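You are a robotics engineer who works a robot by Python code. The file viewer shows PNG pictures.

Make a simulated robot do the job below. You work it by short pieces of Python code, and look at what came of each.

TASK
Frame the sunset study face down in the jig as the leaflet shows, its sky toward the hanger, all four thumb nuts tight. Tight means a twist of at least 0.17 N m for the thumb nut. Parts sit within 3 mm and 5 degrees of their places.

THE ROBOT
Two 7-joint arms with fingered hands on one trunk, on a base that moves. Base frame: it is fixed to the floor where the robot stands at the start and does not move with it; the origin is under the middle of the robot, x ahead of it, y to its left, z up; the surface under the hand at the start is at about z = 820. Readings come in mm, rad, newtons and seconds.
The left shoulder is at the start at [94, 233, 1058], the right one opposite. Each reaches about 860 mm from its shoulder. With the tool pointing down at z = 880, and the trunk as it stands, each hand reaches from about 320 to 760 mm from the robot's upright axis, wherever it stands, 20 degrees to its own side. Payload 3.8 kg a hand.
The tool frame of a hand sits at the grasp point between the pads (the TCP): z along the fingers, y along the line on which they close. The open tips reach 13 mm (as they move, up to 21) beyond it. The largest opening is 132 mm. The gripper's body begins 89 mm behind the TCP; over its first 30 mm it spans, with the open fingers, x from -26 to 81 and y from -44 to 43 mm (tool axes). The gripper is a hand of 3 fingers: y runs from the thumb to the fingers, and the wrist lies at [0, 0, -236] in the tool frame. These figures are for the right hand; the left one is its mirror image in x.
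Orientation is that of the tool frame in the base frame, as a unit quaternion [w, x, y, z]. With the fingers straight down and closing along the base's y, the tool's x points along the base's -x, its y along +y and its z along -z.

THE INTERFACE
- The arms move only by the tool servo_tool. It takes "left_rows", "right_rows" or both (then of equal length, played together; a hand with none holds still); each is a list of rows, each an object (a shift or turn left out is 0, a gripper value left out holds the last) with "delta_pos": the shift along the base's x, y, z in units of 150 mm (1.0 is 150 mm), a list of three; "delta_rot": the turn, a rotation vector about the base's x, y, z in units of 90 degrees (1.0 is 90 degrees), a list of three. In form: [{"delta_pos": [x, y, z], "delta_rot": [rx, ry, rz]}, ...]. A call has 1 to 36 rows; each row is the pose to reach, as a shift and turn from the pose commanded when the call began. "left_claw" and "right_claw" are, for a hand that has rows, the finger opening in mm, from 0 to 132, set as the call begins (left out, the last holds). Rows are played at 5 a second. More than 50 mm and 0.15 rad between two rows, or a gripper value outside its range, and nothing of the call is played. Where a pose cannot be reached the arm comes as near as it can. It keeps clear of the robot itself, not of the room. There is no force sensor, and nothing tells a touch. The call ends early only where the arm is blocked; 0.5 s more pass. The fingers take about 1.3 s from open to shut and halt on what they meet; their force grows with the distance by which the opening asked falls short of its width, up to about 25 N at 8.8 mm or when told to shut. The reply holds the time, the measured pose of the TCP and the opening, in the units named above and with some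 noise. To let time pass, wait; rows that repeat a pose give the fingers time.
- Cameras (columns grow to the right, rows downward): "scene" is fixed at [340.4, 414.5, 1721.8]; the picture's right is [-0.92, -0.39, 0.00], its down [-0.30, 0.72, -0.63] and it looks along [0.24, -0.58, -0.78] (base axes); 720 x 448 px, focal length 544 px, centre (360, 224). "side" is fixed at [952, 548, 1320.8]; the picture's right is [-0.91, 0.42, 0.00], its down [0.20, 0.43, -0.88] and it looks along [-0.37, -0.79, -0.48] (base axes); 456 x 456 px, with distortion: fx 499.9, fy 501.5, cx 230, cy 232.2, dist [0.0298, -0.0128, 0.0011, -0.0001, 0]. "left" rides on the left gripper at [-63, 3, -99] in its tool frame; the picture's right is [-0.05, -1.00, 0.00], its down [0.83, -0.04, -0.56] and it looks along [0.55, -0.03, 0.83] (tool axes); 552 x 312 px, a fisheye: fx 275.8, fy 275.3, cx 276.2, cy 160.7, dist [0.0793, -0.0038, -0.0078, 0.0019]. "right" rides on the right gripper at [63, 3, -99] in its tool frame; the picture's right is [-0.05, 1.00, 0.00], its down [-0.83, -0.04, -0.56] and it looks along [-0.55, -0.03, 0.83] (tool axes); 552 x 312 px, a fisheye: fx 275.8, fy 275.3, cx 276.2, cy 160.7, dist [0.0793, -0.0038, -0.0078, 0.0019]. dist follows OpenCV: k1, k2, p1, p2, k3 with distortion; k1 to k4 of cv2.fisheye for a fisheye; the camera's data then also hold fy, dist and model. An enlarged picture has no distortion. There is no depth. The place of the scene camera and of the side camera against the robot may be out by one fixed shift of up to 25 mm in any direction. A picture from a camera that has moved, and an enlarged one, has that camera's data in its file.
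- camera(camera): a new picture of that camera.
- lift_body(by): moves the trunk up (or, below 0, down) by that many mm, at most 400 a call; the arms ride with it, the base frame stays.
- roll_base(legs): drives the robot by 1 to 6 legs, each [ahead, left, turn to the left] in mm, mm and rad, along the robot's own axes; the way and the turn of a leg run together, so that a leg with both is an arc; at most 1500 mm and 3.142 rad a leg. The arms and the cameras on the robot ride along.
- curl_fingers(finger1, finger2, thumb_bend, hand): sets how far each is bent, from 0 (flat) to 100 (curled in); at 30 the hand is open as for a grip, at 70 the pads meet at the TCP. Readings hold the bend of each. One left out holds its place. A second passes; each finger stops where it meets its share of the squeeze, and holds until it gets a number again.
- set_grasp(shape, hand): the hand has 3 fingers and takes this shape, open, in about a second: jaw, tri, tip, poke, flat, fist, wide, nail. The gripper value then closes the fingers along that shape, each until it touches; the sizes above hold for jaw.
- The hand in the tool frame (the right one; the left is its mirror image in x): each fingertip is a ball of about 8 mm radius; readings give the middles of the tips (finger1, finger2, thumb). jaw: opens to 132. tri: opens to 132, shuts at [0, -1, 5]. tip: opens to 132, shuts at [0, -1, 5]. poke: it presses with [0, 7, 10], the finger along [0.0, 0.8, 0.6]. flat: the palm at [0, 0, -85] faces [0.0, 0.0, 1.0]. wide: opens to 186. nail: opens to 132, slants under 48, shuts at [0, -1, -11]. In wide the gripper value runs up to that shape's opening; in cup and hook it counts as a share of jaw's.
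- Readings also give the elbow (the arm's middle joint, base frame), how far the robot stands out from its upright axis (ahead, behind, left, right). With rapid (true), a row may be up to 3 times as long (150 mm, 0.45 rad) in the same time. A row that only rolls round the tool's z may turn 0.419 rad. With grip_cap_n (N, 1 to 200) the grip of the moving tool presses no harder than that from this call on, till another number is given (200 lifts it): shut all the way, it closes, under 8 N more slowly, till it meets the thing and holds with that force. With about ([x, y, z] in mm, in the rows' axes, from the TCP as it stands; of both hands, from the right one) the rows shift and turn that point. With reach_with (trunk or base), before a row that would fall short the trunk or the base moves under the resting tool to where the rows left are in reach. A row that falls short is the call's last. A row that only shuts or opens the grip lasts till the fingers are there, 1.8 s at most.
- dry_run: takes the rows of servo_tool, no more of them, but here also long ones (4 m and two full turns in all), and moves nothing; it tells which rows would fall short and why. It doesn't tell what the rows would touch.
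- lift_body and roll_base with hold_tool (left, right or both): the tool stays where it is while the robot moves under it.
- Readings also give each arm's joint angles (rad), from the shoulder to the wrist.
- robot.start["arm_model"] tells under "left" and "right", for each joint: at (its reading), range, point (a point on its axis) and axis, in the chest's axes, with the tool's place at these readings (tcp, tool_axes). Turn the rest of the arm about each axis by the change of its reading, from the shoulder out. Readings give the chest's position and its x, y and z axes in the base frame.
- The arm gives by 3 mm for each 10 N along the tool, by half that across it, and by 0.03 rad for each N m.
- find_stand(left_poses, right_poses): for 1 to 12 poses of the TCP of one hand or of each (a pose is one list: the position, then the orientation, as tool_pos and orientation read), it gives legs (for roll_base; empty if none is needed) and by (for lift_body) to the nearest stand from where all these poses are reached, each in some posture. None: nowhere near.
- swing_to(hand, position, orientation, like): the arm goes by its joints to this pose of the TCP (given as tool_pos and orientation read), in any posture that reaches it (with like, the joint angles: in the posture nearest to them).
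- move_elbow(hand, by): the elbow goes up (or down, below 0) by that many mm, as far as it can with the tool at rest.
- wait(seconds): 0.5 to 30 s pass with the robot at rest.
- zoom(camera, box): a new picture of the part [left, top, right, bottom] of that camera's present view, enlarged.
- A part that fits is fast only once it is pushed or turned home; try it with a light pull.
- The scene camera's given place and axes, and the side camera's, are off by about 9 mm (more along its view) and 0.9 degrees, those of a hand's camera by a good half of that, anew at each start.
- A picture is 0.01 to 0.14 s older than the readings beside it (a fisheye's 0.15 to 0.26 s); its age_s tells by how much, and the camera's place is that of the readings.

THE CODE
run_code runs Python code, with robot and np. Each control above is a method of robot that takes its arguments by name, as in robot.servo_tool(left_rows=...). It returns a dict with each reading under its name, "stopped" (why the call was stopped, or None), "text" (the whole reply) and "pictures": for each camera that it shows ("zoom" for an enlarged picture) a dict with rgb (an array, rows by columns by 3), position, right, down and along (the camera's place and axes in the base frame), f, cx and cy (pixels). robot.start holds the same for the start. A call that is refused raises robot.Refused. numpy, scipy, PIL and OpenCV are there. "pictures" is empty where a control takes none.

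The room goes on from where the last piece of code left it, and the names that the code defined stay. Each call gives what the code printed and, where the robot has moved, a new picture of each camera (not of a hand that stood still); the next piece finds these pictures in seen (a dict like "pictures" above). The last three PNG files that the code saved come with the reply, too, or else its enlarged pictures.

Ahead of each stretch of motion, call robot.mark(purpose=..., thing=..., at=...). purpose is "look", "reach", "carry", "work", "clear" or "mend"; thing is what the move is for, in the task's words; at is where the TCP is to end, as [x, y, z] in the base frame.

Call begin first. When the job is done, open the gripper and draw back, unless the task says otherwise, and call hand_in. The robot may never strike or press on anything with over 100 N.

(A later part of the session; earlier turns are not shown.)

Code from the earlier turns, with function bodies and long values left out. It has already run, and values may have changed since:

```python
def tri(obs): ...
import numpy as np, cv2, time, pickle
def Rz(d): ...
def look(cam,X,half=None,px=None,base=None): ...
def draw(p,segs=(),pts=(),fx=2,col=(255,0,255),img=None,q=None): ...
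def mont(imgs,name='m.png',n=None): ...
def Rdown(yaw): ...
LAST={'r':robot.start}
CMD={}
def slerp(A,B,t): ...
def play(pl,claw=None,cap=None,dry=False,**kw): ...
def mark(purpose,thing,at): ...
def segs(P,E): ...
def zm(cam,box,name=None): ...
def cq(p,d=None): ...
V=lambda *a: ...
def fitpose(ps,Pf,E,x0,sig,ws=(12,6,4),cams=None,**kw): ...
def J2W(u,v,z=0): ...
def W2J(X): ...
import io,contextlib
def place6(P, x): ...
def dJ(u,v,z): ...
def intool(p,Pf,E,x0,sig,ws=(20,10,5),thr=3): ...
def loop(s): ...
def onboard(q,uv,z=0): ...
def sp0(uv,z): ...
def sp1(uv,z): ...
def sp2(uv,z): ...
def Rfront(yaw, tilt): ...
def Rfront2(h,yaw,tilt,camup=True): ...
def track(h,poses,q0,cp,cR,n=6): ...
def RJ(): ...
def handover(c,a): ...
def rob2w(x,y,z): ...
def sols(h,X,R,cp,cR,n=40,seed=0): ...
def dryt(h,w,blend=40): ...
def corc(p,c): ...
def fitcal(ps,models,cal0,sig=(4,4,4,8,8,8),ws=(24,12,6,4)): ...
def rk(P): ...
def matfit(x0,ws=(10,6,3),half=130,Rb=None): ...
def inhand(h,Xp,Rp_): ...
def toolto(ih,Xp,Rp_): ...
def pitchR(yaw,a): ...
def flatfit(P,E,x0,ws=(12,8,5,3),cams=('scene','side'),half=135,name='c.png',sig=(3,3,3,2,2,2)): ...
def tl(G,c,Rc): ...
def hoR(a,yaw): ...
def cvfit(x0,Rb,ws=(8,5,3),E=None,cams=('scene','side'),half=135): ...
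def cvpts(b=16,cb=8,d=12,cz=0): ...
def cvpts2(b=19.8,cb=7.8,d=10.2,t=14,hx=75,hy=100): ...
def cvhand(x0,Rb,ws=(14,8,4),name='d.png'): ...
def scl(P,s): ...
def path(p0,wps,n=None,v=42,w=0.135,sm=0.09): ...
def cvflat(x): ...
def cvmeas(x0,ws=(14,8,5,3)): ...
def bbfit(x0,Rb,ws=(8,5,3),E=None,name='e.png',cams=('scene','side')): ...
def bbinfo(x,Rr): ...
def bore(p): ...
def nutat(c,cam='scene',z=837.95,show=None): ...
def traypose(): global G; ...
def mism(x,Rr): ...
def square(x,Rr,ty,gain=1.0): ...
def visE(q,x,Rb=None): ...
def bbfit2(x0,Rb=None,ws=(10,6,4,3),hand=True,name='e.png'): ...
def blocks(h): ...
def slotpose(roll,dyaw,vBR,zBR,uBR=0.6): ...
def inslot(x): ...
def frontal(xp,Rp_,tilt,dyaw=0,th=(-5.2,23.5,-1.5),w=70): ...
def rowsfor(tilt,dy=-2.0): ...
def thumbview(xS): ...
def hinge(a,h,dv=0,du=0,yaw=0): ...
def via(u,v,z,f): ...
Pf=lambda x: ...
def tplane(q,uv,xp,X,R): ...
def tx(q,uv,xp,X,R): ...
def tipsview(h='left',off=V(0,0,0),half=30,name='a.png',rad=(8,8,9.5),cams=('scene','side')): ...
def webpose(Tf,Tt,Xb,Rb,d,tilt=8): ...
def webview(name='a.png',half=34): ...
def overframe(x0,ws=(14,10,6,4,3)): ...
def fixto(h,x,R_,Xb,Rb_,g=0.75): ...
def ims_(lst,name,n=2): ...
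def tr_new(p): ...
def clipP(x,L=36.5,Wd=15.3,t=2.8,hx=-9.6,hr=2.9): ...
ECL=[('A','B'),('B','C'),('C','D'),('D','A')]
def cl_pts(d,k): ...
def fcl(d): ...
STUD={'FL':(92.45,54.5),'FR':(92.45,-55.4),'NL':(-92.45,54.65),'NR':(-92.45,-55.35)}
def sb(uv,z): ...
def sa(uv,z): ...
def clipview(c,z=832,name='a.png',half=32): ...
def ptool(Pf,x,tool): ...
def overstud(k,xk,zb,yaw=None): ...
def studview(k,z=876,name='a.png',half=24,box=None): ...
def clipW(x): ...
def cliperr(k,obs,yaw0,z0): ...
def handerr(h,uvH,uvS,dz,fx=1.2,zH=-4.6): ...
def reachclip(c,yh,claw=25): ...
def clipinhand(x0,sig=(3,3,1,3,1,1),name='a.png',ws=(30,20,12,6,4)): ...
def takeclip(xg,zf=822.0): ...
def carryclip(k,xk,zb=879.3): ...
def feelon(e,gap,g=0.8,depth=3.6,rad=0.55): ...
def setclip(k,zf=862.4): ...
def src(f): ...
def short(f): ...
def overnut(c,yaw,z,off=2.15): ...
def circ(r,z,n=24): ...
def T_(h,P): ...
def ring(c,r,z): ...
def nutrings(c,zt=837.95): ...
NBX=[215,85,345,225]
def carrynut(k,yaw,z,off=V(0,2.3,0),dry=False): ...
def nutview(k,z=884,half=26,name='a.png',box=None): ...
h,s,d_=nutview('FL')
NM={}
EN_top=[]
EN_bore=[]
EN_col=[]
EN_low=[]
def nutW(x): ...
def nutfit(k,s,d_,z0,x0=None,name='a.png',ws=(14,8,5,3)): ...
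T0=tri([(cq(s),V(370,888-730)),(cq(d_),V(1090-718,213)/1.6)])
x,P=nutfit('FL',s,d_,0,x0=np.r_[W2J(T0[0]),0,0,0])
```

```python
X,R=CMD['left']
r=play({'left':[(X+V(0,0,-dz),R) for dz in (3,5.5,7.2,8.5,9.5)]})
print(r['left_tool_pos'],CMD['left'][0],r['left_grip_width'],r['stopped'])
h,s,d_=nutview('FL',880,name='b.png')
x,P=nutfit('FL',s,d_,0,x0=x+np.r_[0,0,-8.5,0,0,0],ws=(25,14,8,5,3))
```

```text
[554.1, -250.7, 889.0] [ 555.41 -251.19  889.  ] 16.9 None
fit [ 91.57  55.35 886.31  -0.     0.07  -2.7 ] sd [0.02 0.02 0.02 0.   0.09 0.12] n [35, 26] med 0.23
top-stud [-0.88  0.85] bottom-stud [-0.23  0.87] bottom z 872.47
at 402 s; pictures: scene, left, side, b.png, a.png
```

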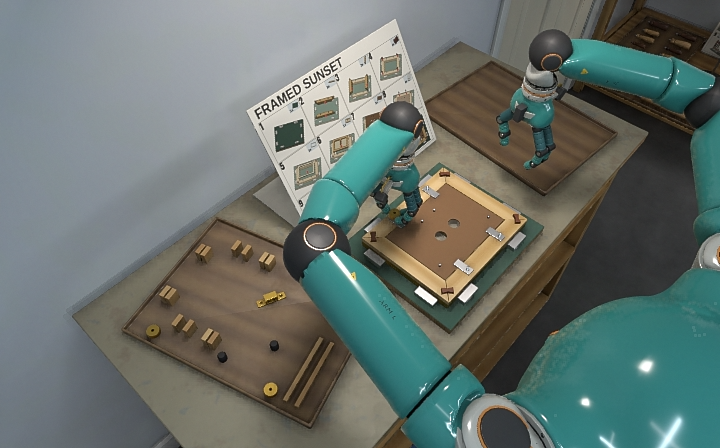

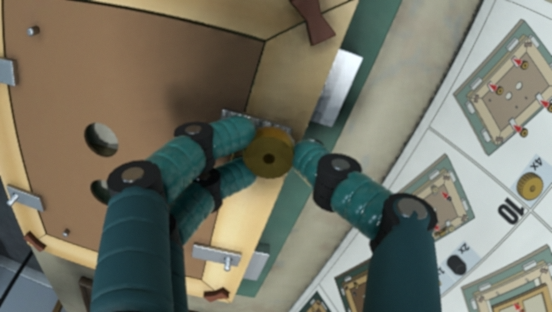

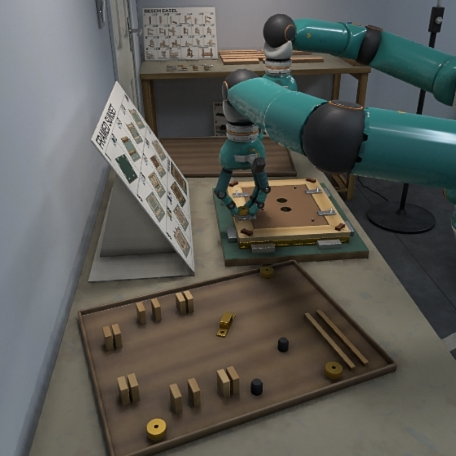

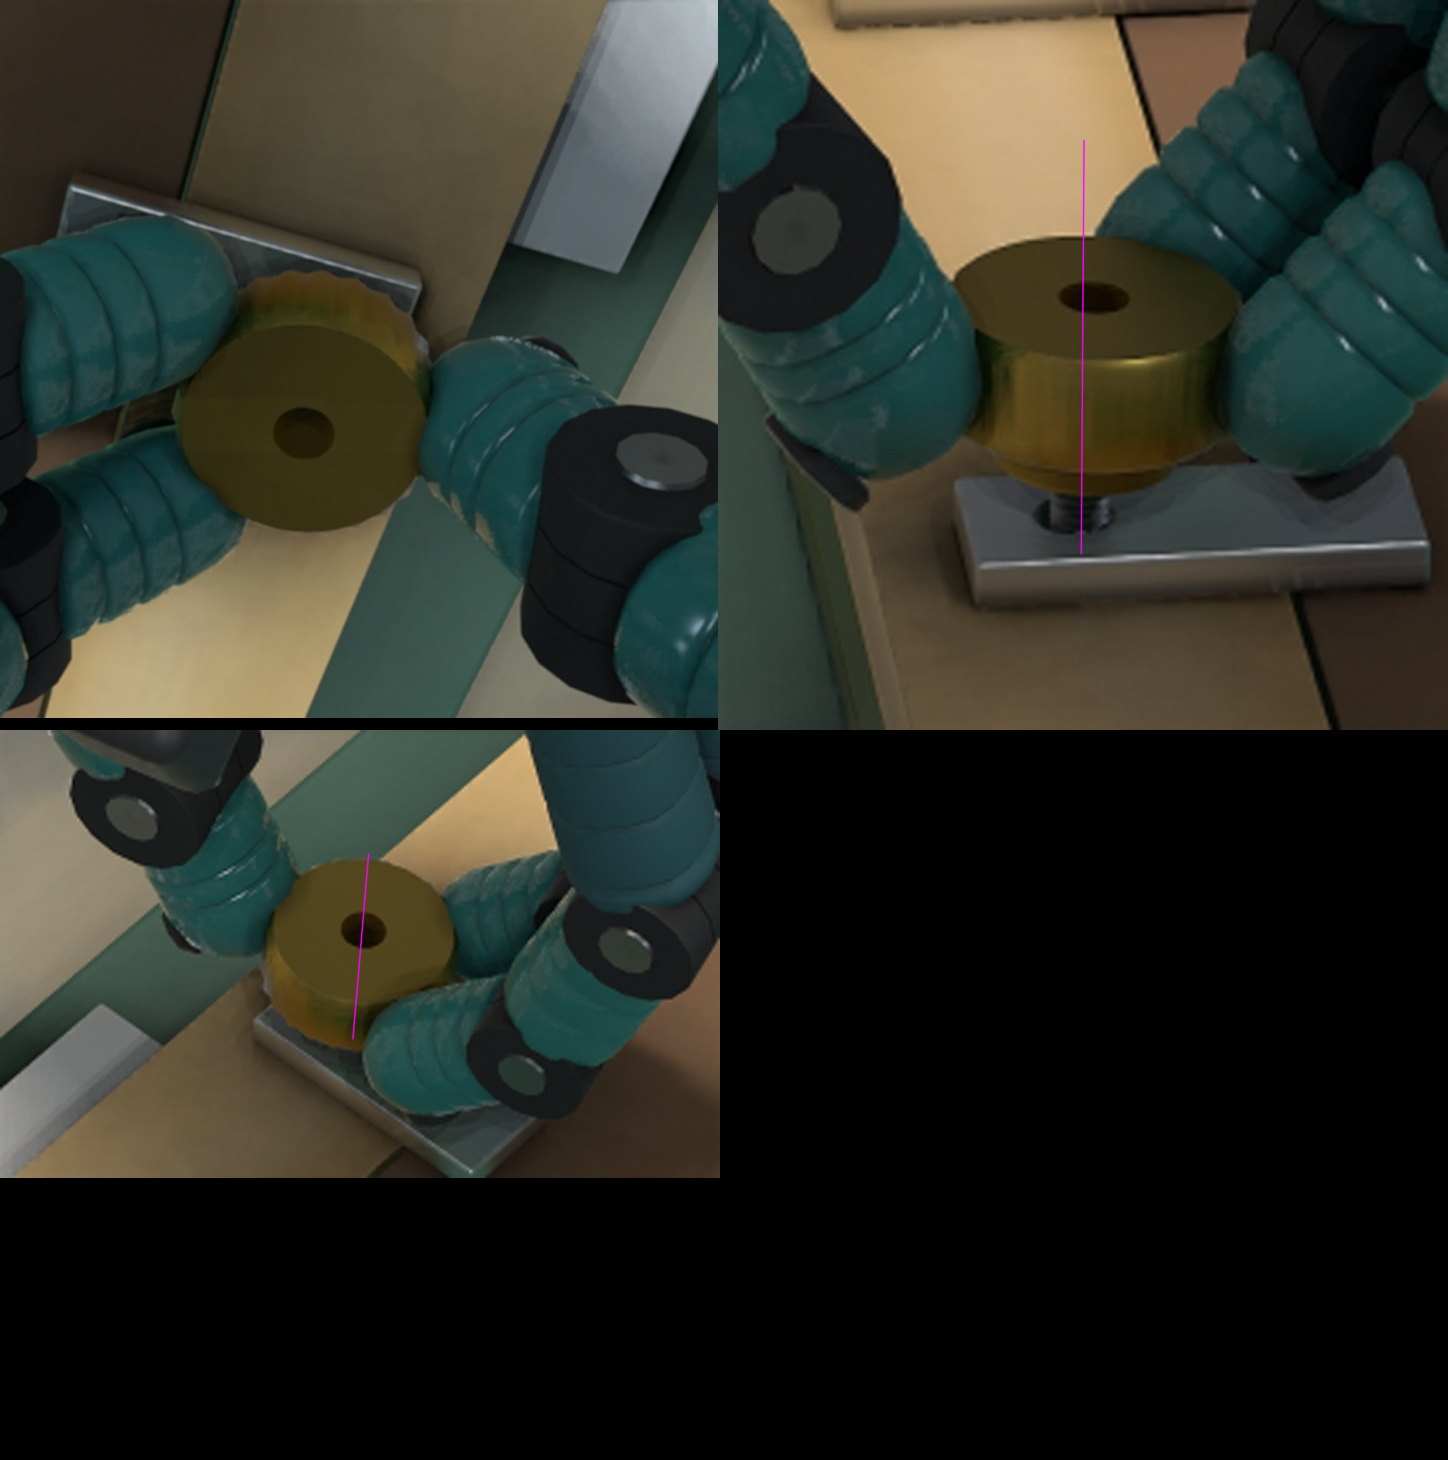

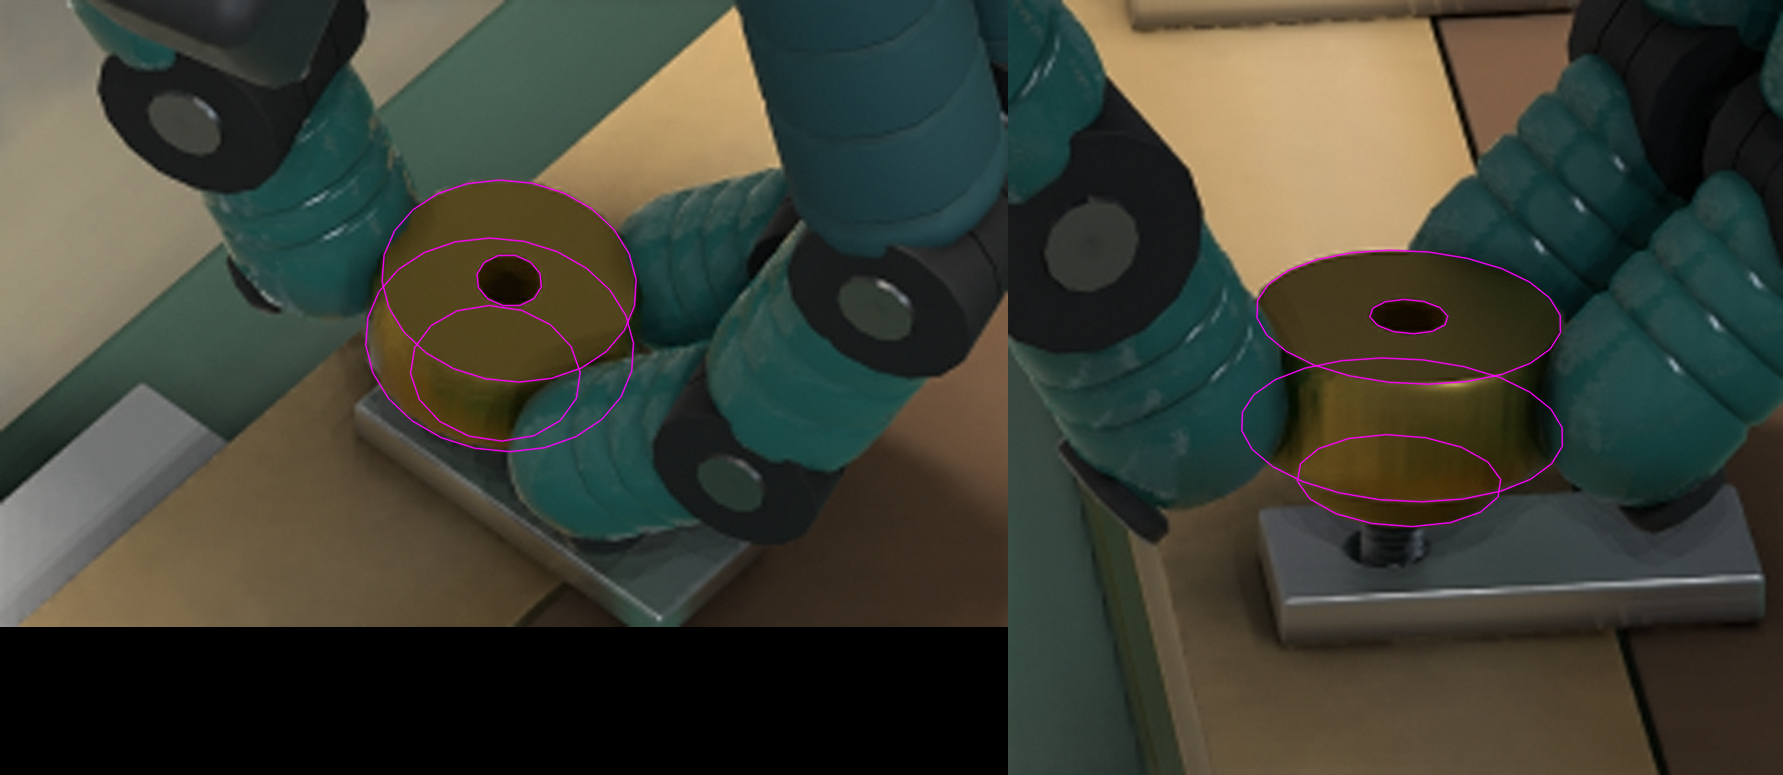

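```python
X,R=CMD['left']
r=play({'left':[(X+dJ(0.4,-0.6,0)*min(1,dz/3)+V(0,0,-dz),R) for dz in (1.8,3.4,4.6)]})
print(r['left_tool_pos'],CMD['left'][0],r['left_grip_width'],r['stopped'])
h,s,d_=nutview('FL',876,name='b.png')
x,P=nutfit('FL',s,d_,0,x0=x+np.r_[0,0,-3.5,0,0,0],ws=(25,14,8,5,3))
```

```text
[555.3, -251.7, 885.9] [ 555.58 -251.89  884.4 ] 16.3 None
fit [ 92.56  55.19 883.77  -0.    -0.06  -0.05] sd [0.02 0.02 0.02 0.   0.09 0.12] n [34, 27] med 0.22
top-stud [0.11 0.69] bottom-stud [0.12 0.67] bottom z 869.92
at 403 s; pictures: scene, side, b.png, a.png
```

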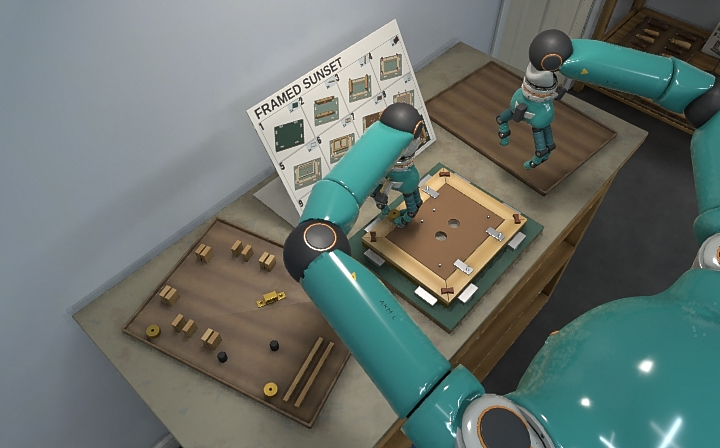

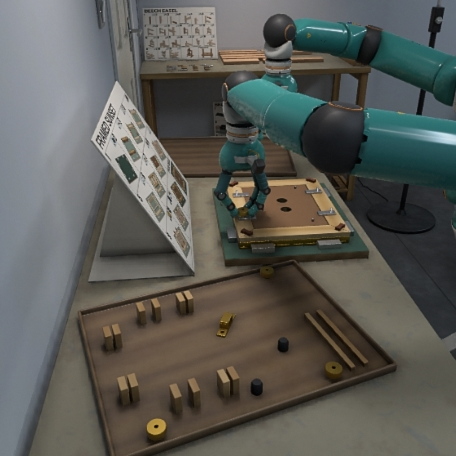

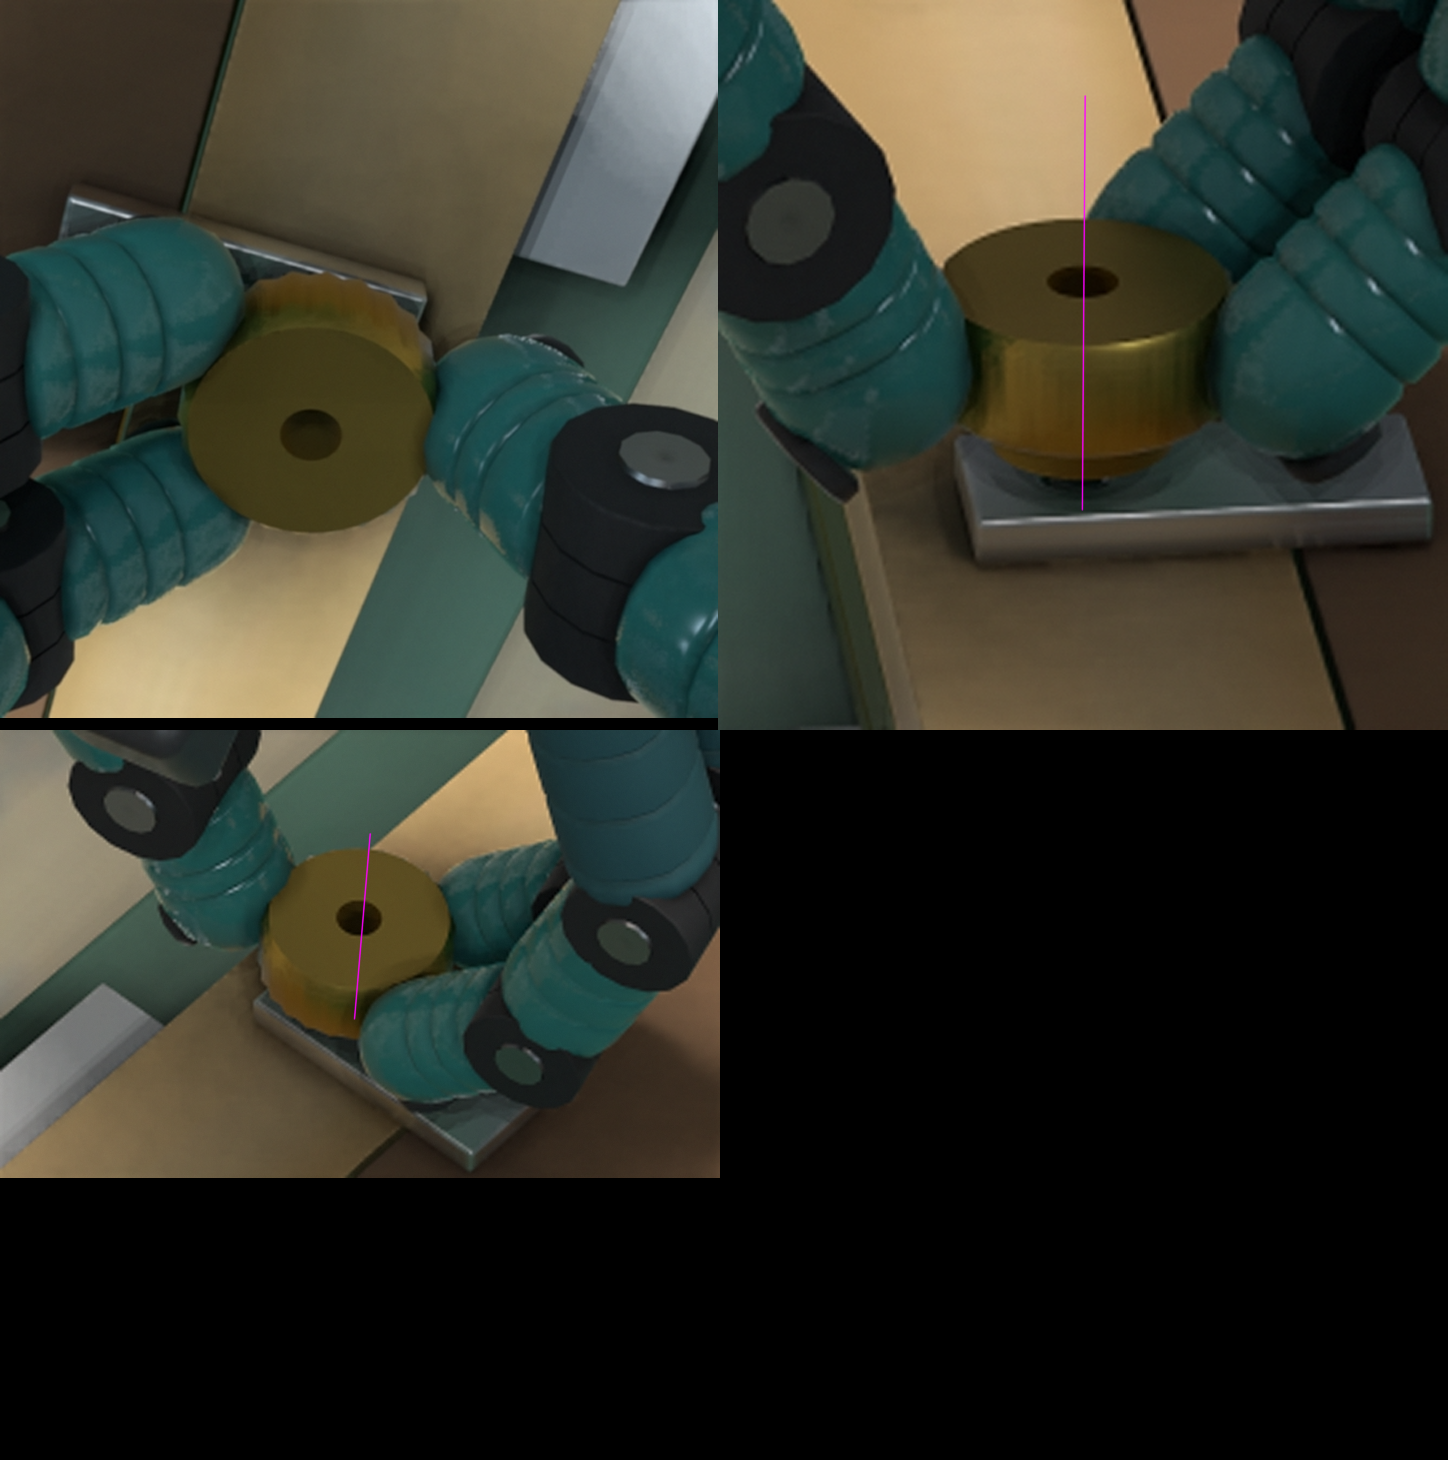

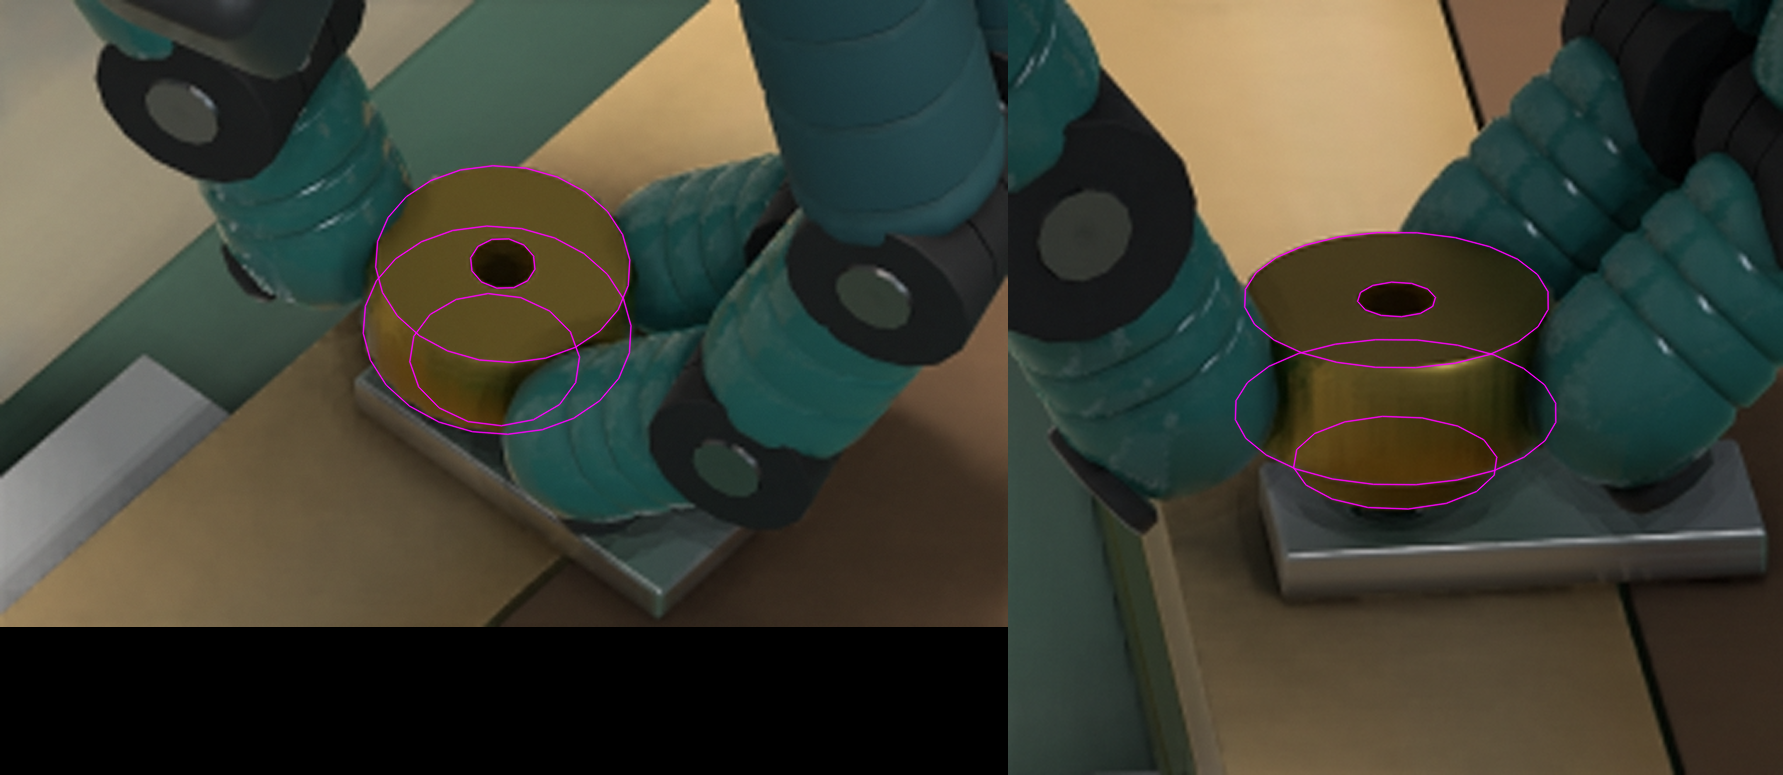

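```python
OFF=V(0,1.9,0)
def rollrows(ang,dz=0.,off=None,step=0.405,p0=None,dxy=V(0,0,0)):
    "ang>0: clockwise seen from above; turns about the nut's axis"
    off=OFF if off is None else off
    X,R=p0 or CMD['left']; C=X+R@off
    n=int(np.ceil(abs(ang)/step+0.8))
    wts=np.ones(n); 
    if n>2: wts[0]=0.6; wts[-1]=0.6
    t=np.cumsum(wts)/wts.sum()
    out=[]
    for s_ in t:
        Rn=Rz(-np.degrees(ang*s_))@R
        out.append((C-Rn@off+(V(0,0,dz)+dxy)*s_,Rn))
    return out
def q7(): return LAST['r']['left_joint angles'][6]
rows=rollrows(q7()+2.85,dz=0.2)
print(len(rows))
rr=play({'left':rows},dry=True)
mark('work','thumb nut',rows[-1][0])
try:
    r=play({'left':rows})
    print(r['left_tool_pos'],CMD['left'][0],r['left_grip_width'],r['stopped'],r['left_joint angles'],r['t'])
except robot.Refused as ex: print('REFUSED',ex)
h,s,d_=nutview('FL',876,name='b.png')
```

```text
12
DRY 12 rows: every row is in reach
left fingertips at the last pose, as now bent (base frame): [[544.0, -269.0, 879.0], [567.0, -263.0, 879.0], [550.0, -233.0, 880.0]]
[553.3, -250.6, 884.0] [ 553.38 -249.85  884.6 ] 16.3 None [2.025, 0.675, -1.264, 1.34, -1.524, 1.63, -2.827] 405.7
at 406 s; pictures: scene, left, side, b.png
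```

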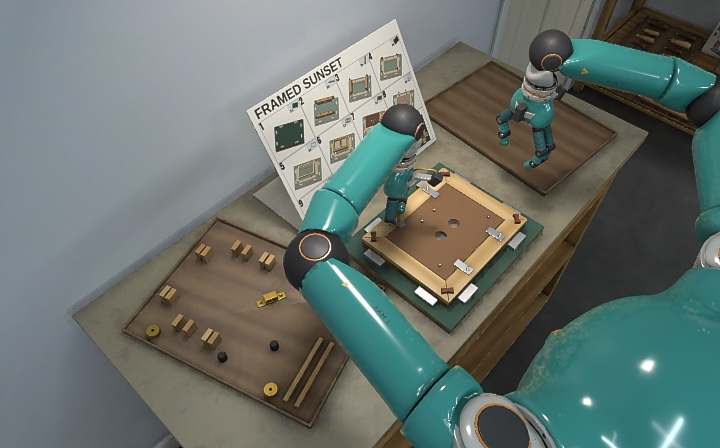

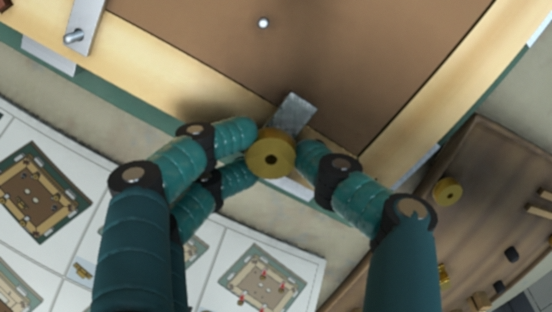

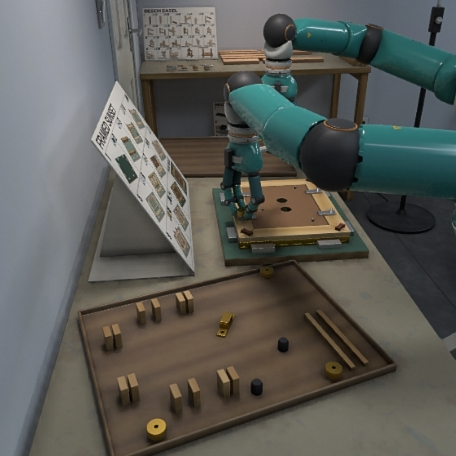

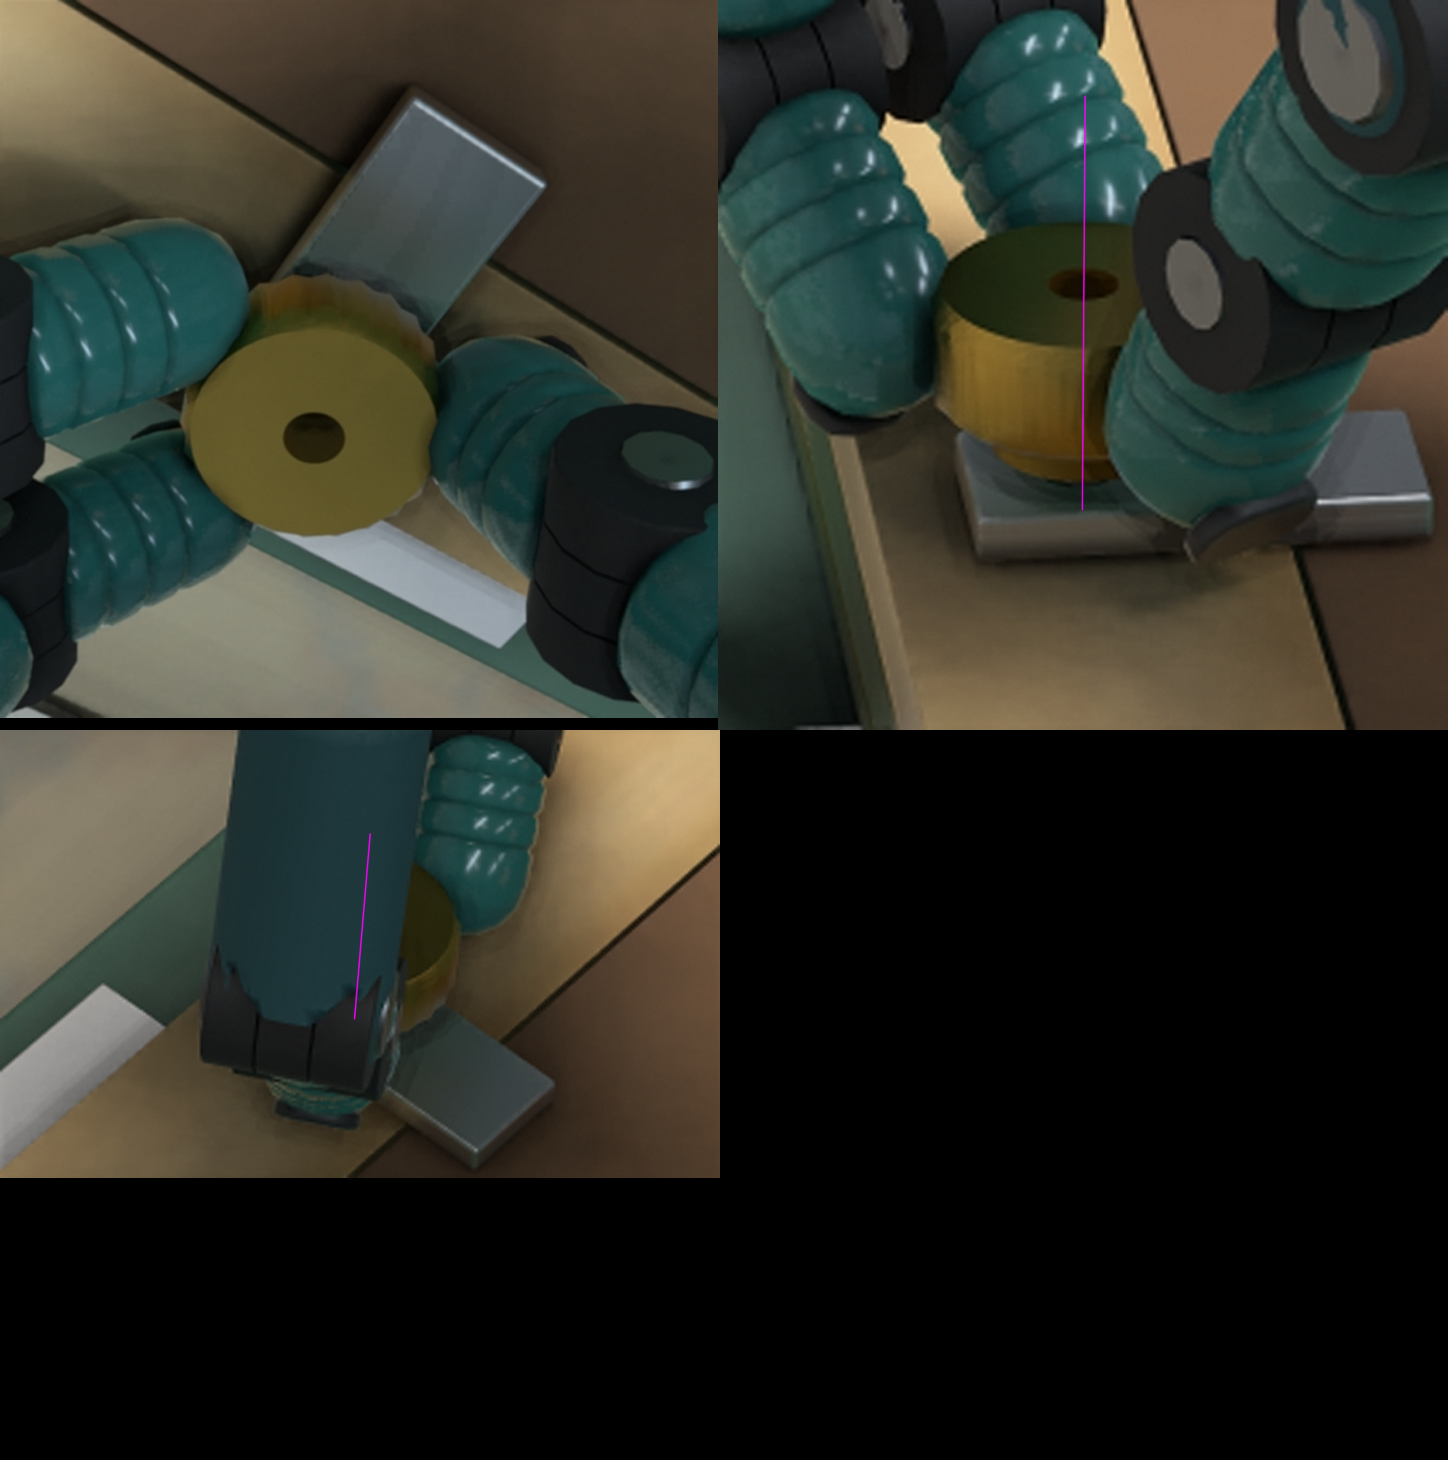

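```python
AX={'FL':V(92.56,55.19)}
def nutz(k,z0,show=True,name='a.png',cams=('scene','side'),yaw0=None,ws=(10,6,4,3)):
    c=J2W(*STUD[k],876)
    ps=[look(cm,c,half=30) for cm in cams]
    a=AX.get(k,V(*STUD[k]))
    with contextlib.redirect_stdout(io.StringIO()):
        x,Ms=fitpose(ps,nutW,EN_top+EN_bore,np.r_[a,z0,0,0,0.],(.4,.25,2,1e-3,.05,.05),ws=ws,thr=1.5)
        y0=(180 if k[0]=='F' else 0) if yaw0 is None else yaw0
        xc,Mc=fitpose(ps,clipW,ECL,np.r_[a[0]+9.58*np.cos(np.radians(y0)),a[1]+9.58*np.sin(np.radians(y0)),866.35,y0,0,0.],(.8,.8,.3,4,.05,.05),ws=ws,thr=2)
    print(k,'nut',np.round(x[:3],2),'gap',round(x[2]-13.85-866.35,2),[len(m) for m in Ms],'clip',np.round(xc[:4],2),[len(m) for m in Mc])
    if show: mont([draw(p,segs(nutW(x),EN_top+EN_bore)+segs(clipW(xc),ECL),fx=1.4 if p['cam']=='scene' else 1.7) for p in ps],name,2)
    return x,xc
xn,xc=nutz('FL',883.4)
```

```text
FL nut [ 92.5   54.51 883.29] gap 3.09 [10, 21] clip [ 83.31  54.7  866.36 179.46] [3, 3]
at 406 s; pictures: a.png
```

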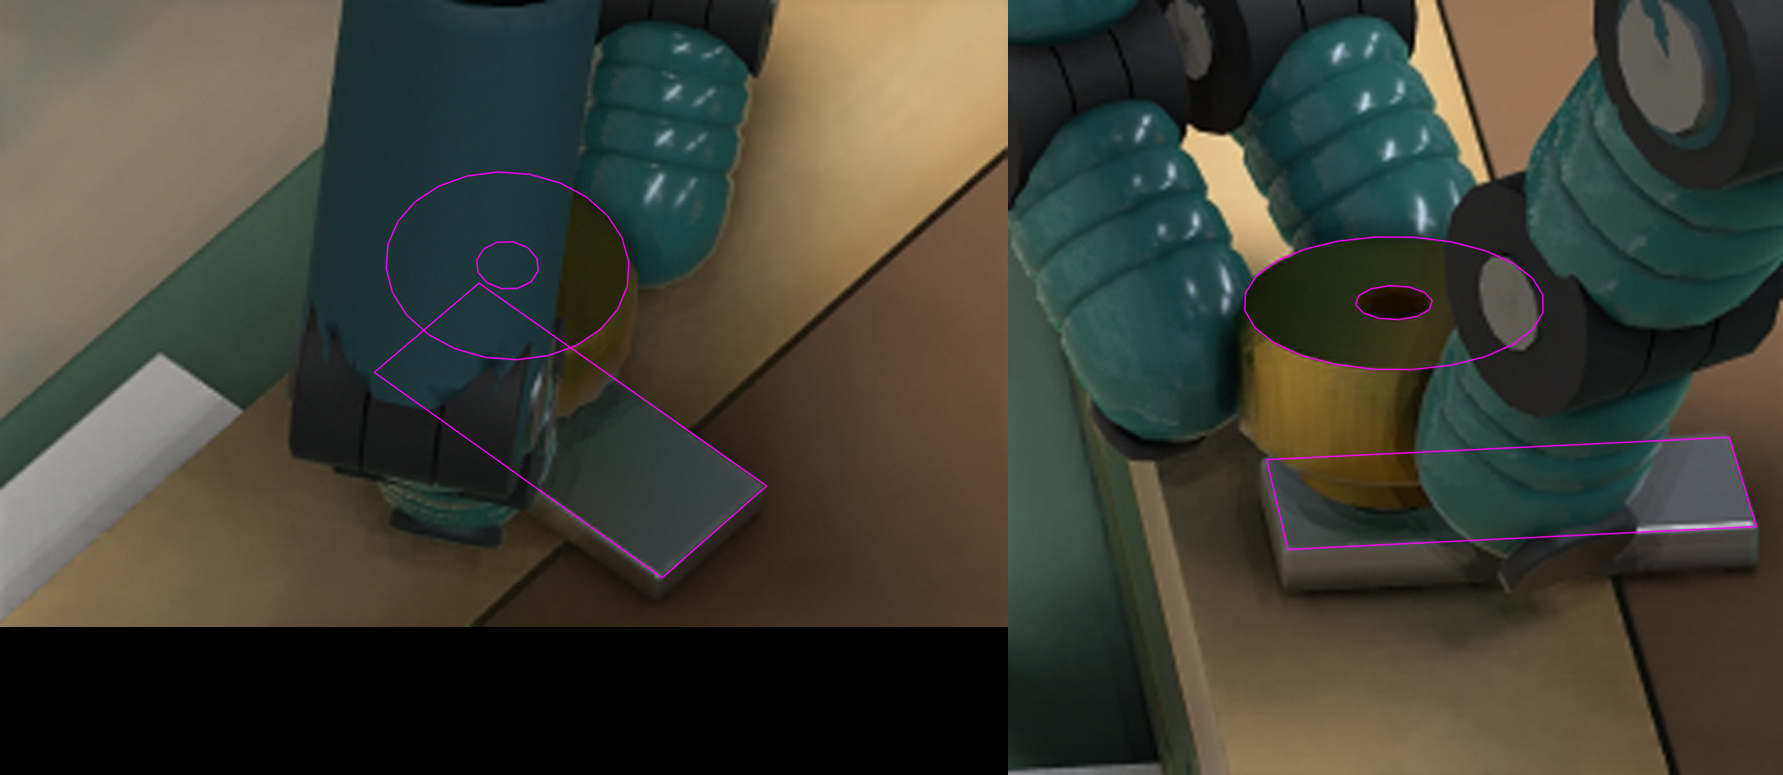

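```python
QL=2.86
def windback(ztcp,to=QL,claw=28,dxy=V(0,0,0)):
    X,R=CMD['left']
    rows=rollrows(-(to-q7()),dz=ztcp-X[2],dxy=dxy)
    r=play({'left':[(X,R)]+rows},{'left':claw})
    return r
def stroke(ang=None,cap=12,pitch=0.8,step=0.405):
    X,R=CMD['left']
    ang=q7()+QL if ang is None else ang
    rows=rollrows(ang,dz=-pitch*ang/2/np.pi,step=step)
    r=play({'left':[(X,R)]+rows},{'left':0},cap=cap)
    return r
def pr(r): print(r['t'],r['left_tool_pos'],np.round(CMD['left'][0],1),r['left_grip_width'],r['stopped'],r['left_joint angles'][6],r['left_fingertips'])
r=windback(883.3+2.2); pr(r)
xn,xc=nutz('FL',883.3,name='b.png')
```

```text
410.1 [553.3, -249.9, 885.0] [ 554.5 -250.   885.5] 27.3 None 2.841 [[-12.0, 22.4, 5.3], [12.2, 22.3, 5.1], [0.6, -23.5, 3.6]]
FL nut [ 92.38  54.65 883.45] gap 3.25 [33, 14] clip [ 83.27  54.67 866.35 179.32] [3, 4]
at 410 s; pictures: scene, left, side, b.png
```

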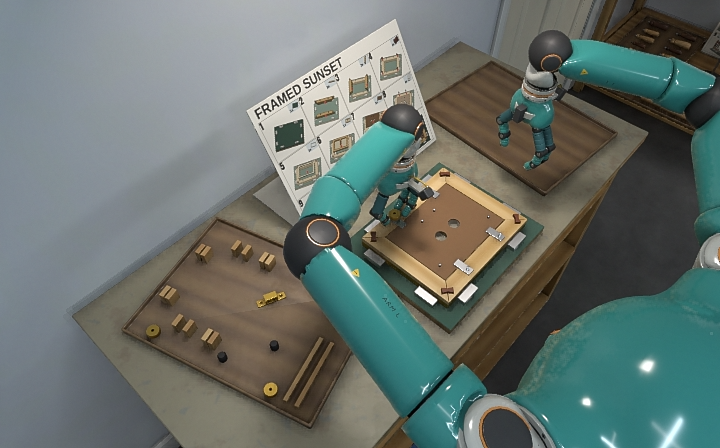

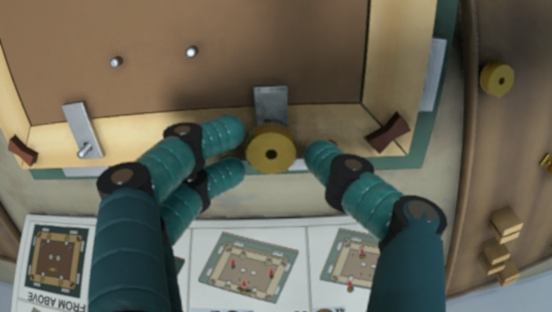

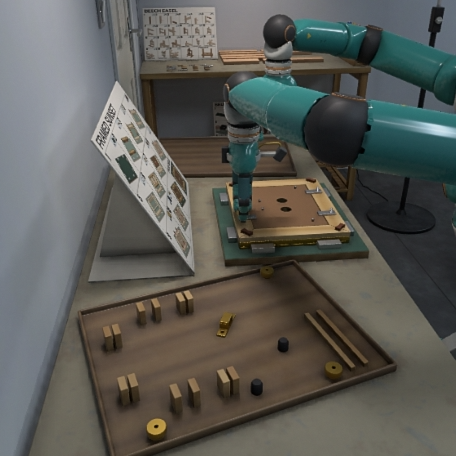

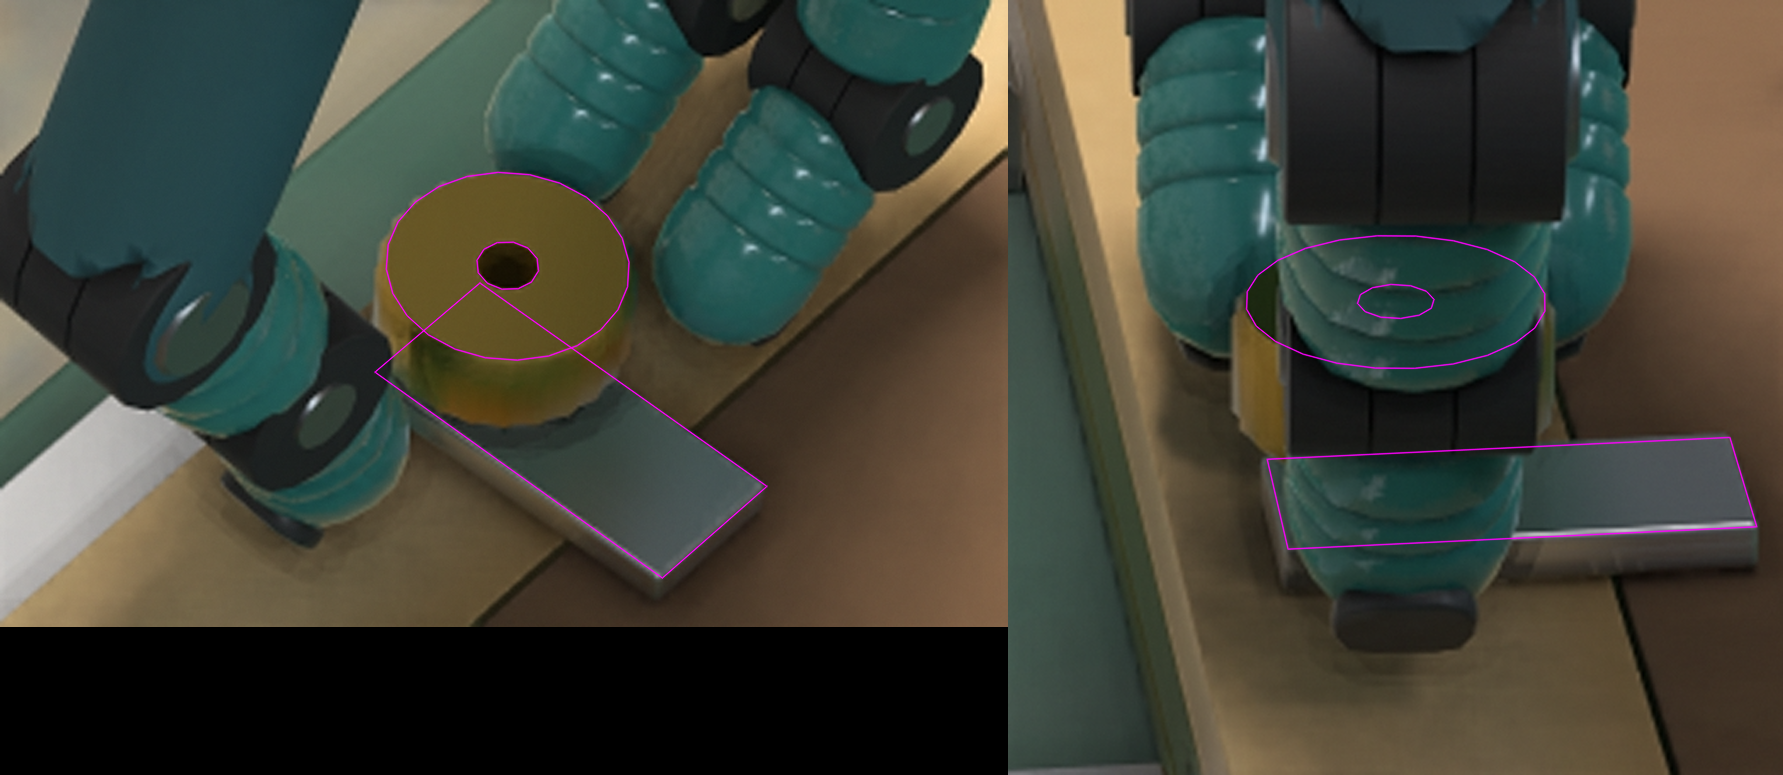

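```python
def nutinhand(h=None,z0=1.8,show='a.png',y0=3.5,x0=0.):
    h=h or zm('left',[215,75,345,215])
    with contextlib.redirect_stdout(io.StringIO()):
        x,P,q=intool(h,NM,EN_top+EN_bore,[x0,y0,z0,0,0,0],(3,3,1.5,1e-3,.3,.3),ws=(30,20,10,5,3),thr=1.5)
    print('in hand',np.round(x[:3],2))
    if show: mont([draw(h,segs(P,EN_top+EN_bore),fx=1.3,q=q)],show,1)
    return x
x1=nutinhand(h,0.8,'b.png')
x2=nutinhand(None,1.8,'a.png')
```

```text
in hand [ 0.57  3.43 -0.42]
in hand [-0.11  3.45  3.06]
at 410 s; pictures: b.png, a.png
```

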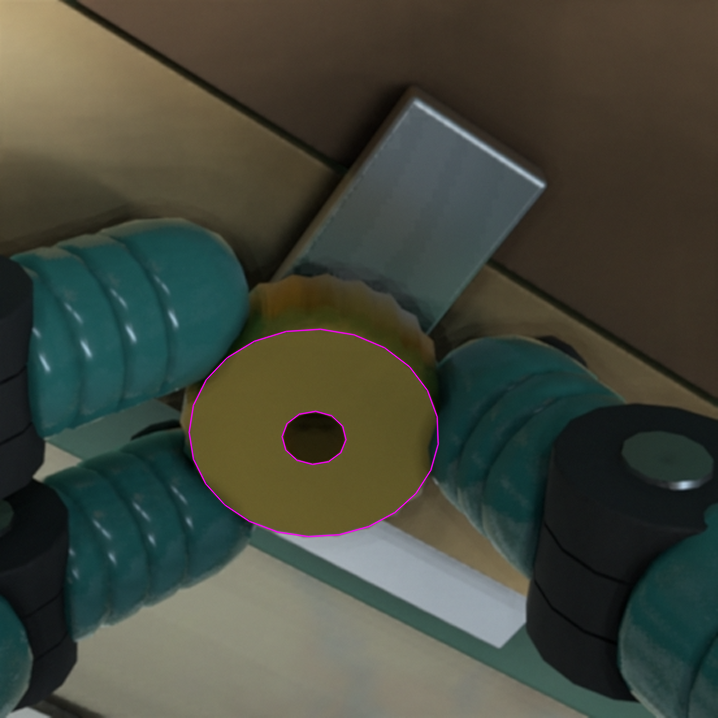

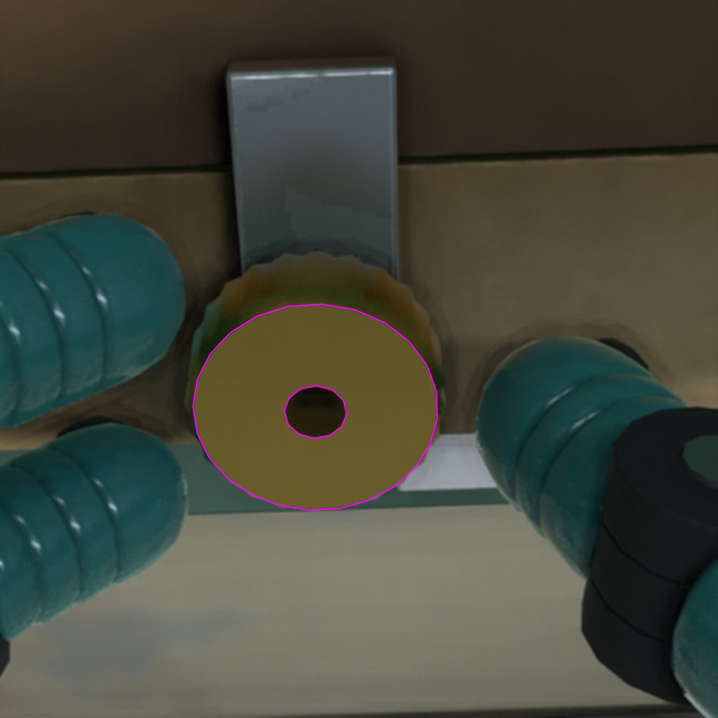

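```python
def stroke(ang=None,cap=12,pitch=0.8,step=0.405,d0=V(0,0,0)):
    X,R=CMD['left']; X=X+d0
    ang=q7()+QL if ang is None else ang
    rows=rollrows(ang,dz=-pitch*ang/2/np.pi,step=step,p0=(X,R))
    r=play({'left':[(X,R),(X,R)]+rows},{'left':0},cap=cap)
    return r
r=stroke(d0=V(0,0,-1.0)); pr(r)
xn,xc=nutz('FL',882.7,name='b.png')
x1=nutinhand(None,1.8,'a.png')
```

```text
414.0 [553.5, -249.9, 882.5] [ 553.4 -249.8  883.8] 15.9 None -2.84 [[-11.6, 16.5, 5.1], [12.1, 15.9, 4.6], [-1.1, -16.1, 4.1]]
FL nut [ 92.48  54.26 882.58] gap 2.38 [9, 22] clip [ 83.37  55.2  866.33 182.13] [0, 1]
in hand [ 0.24  4.16 -1.45]
at 414 s; pictures: scene, left, side, b.png, a.png
```

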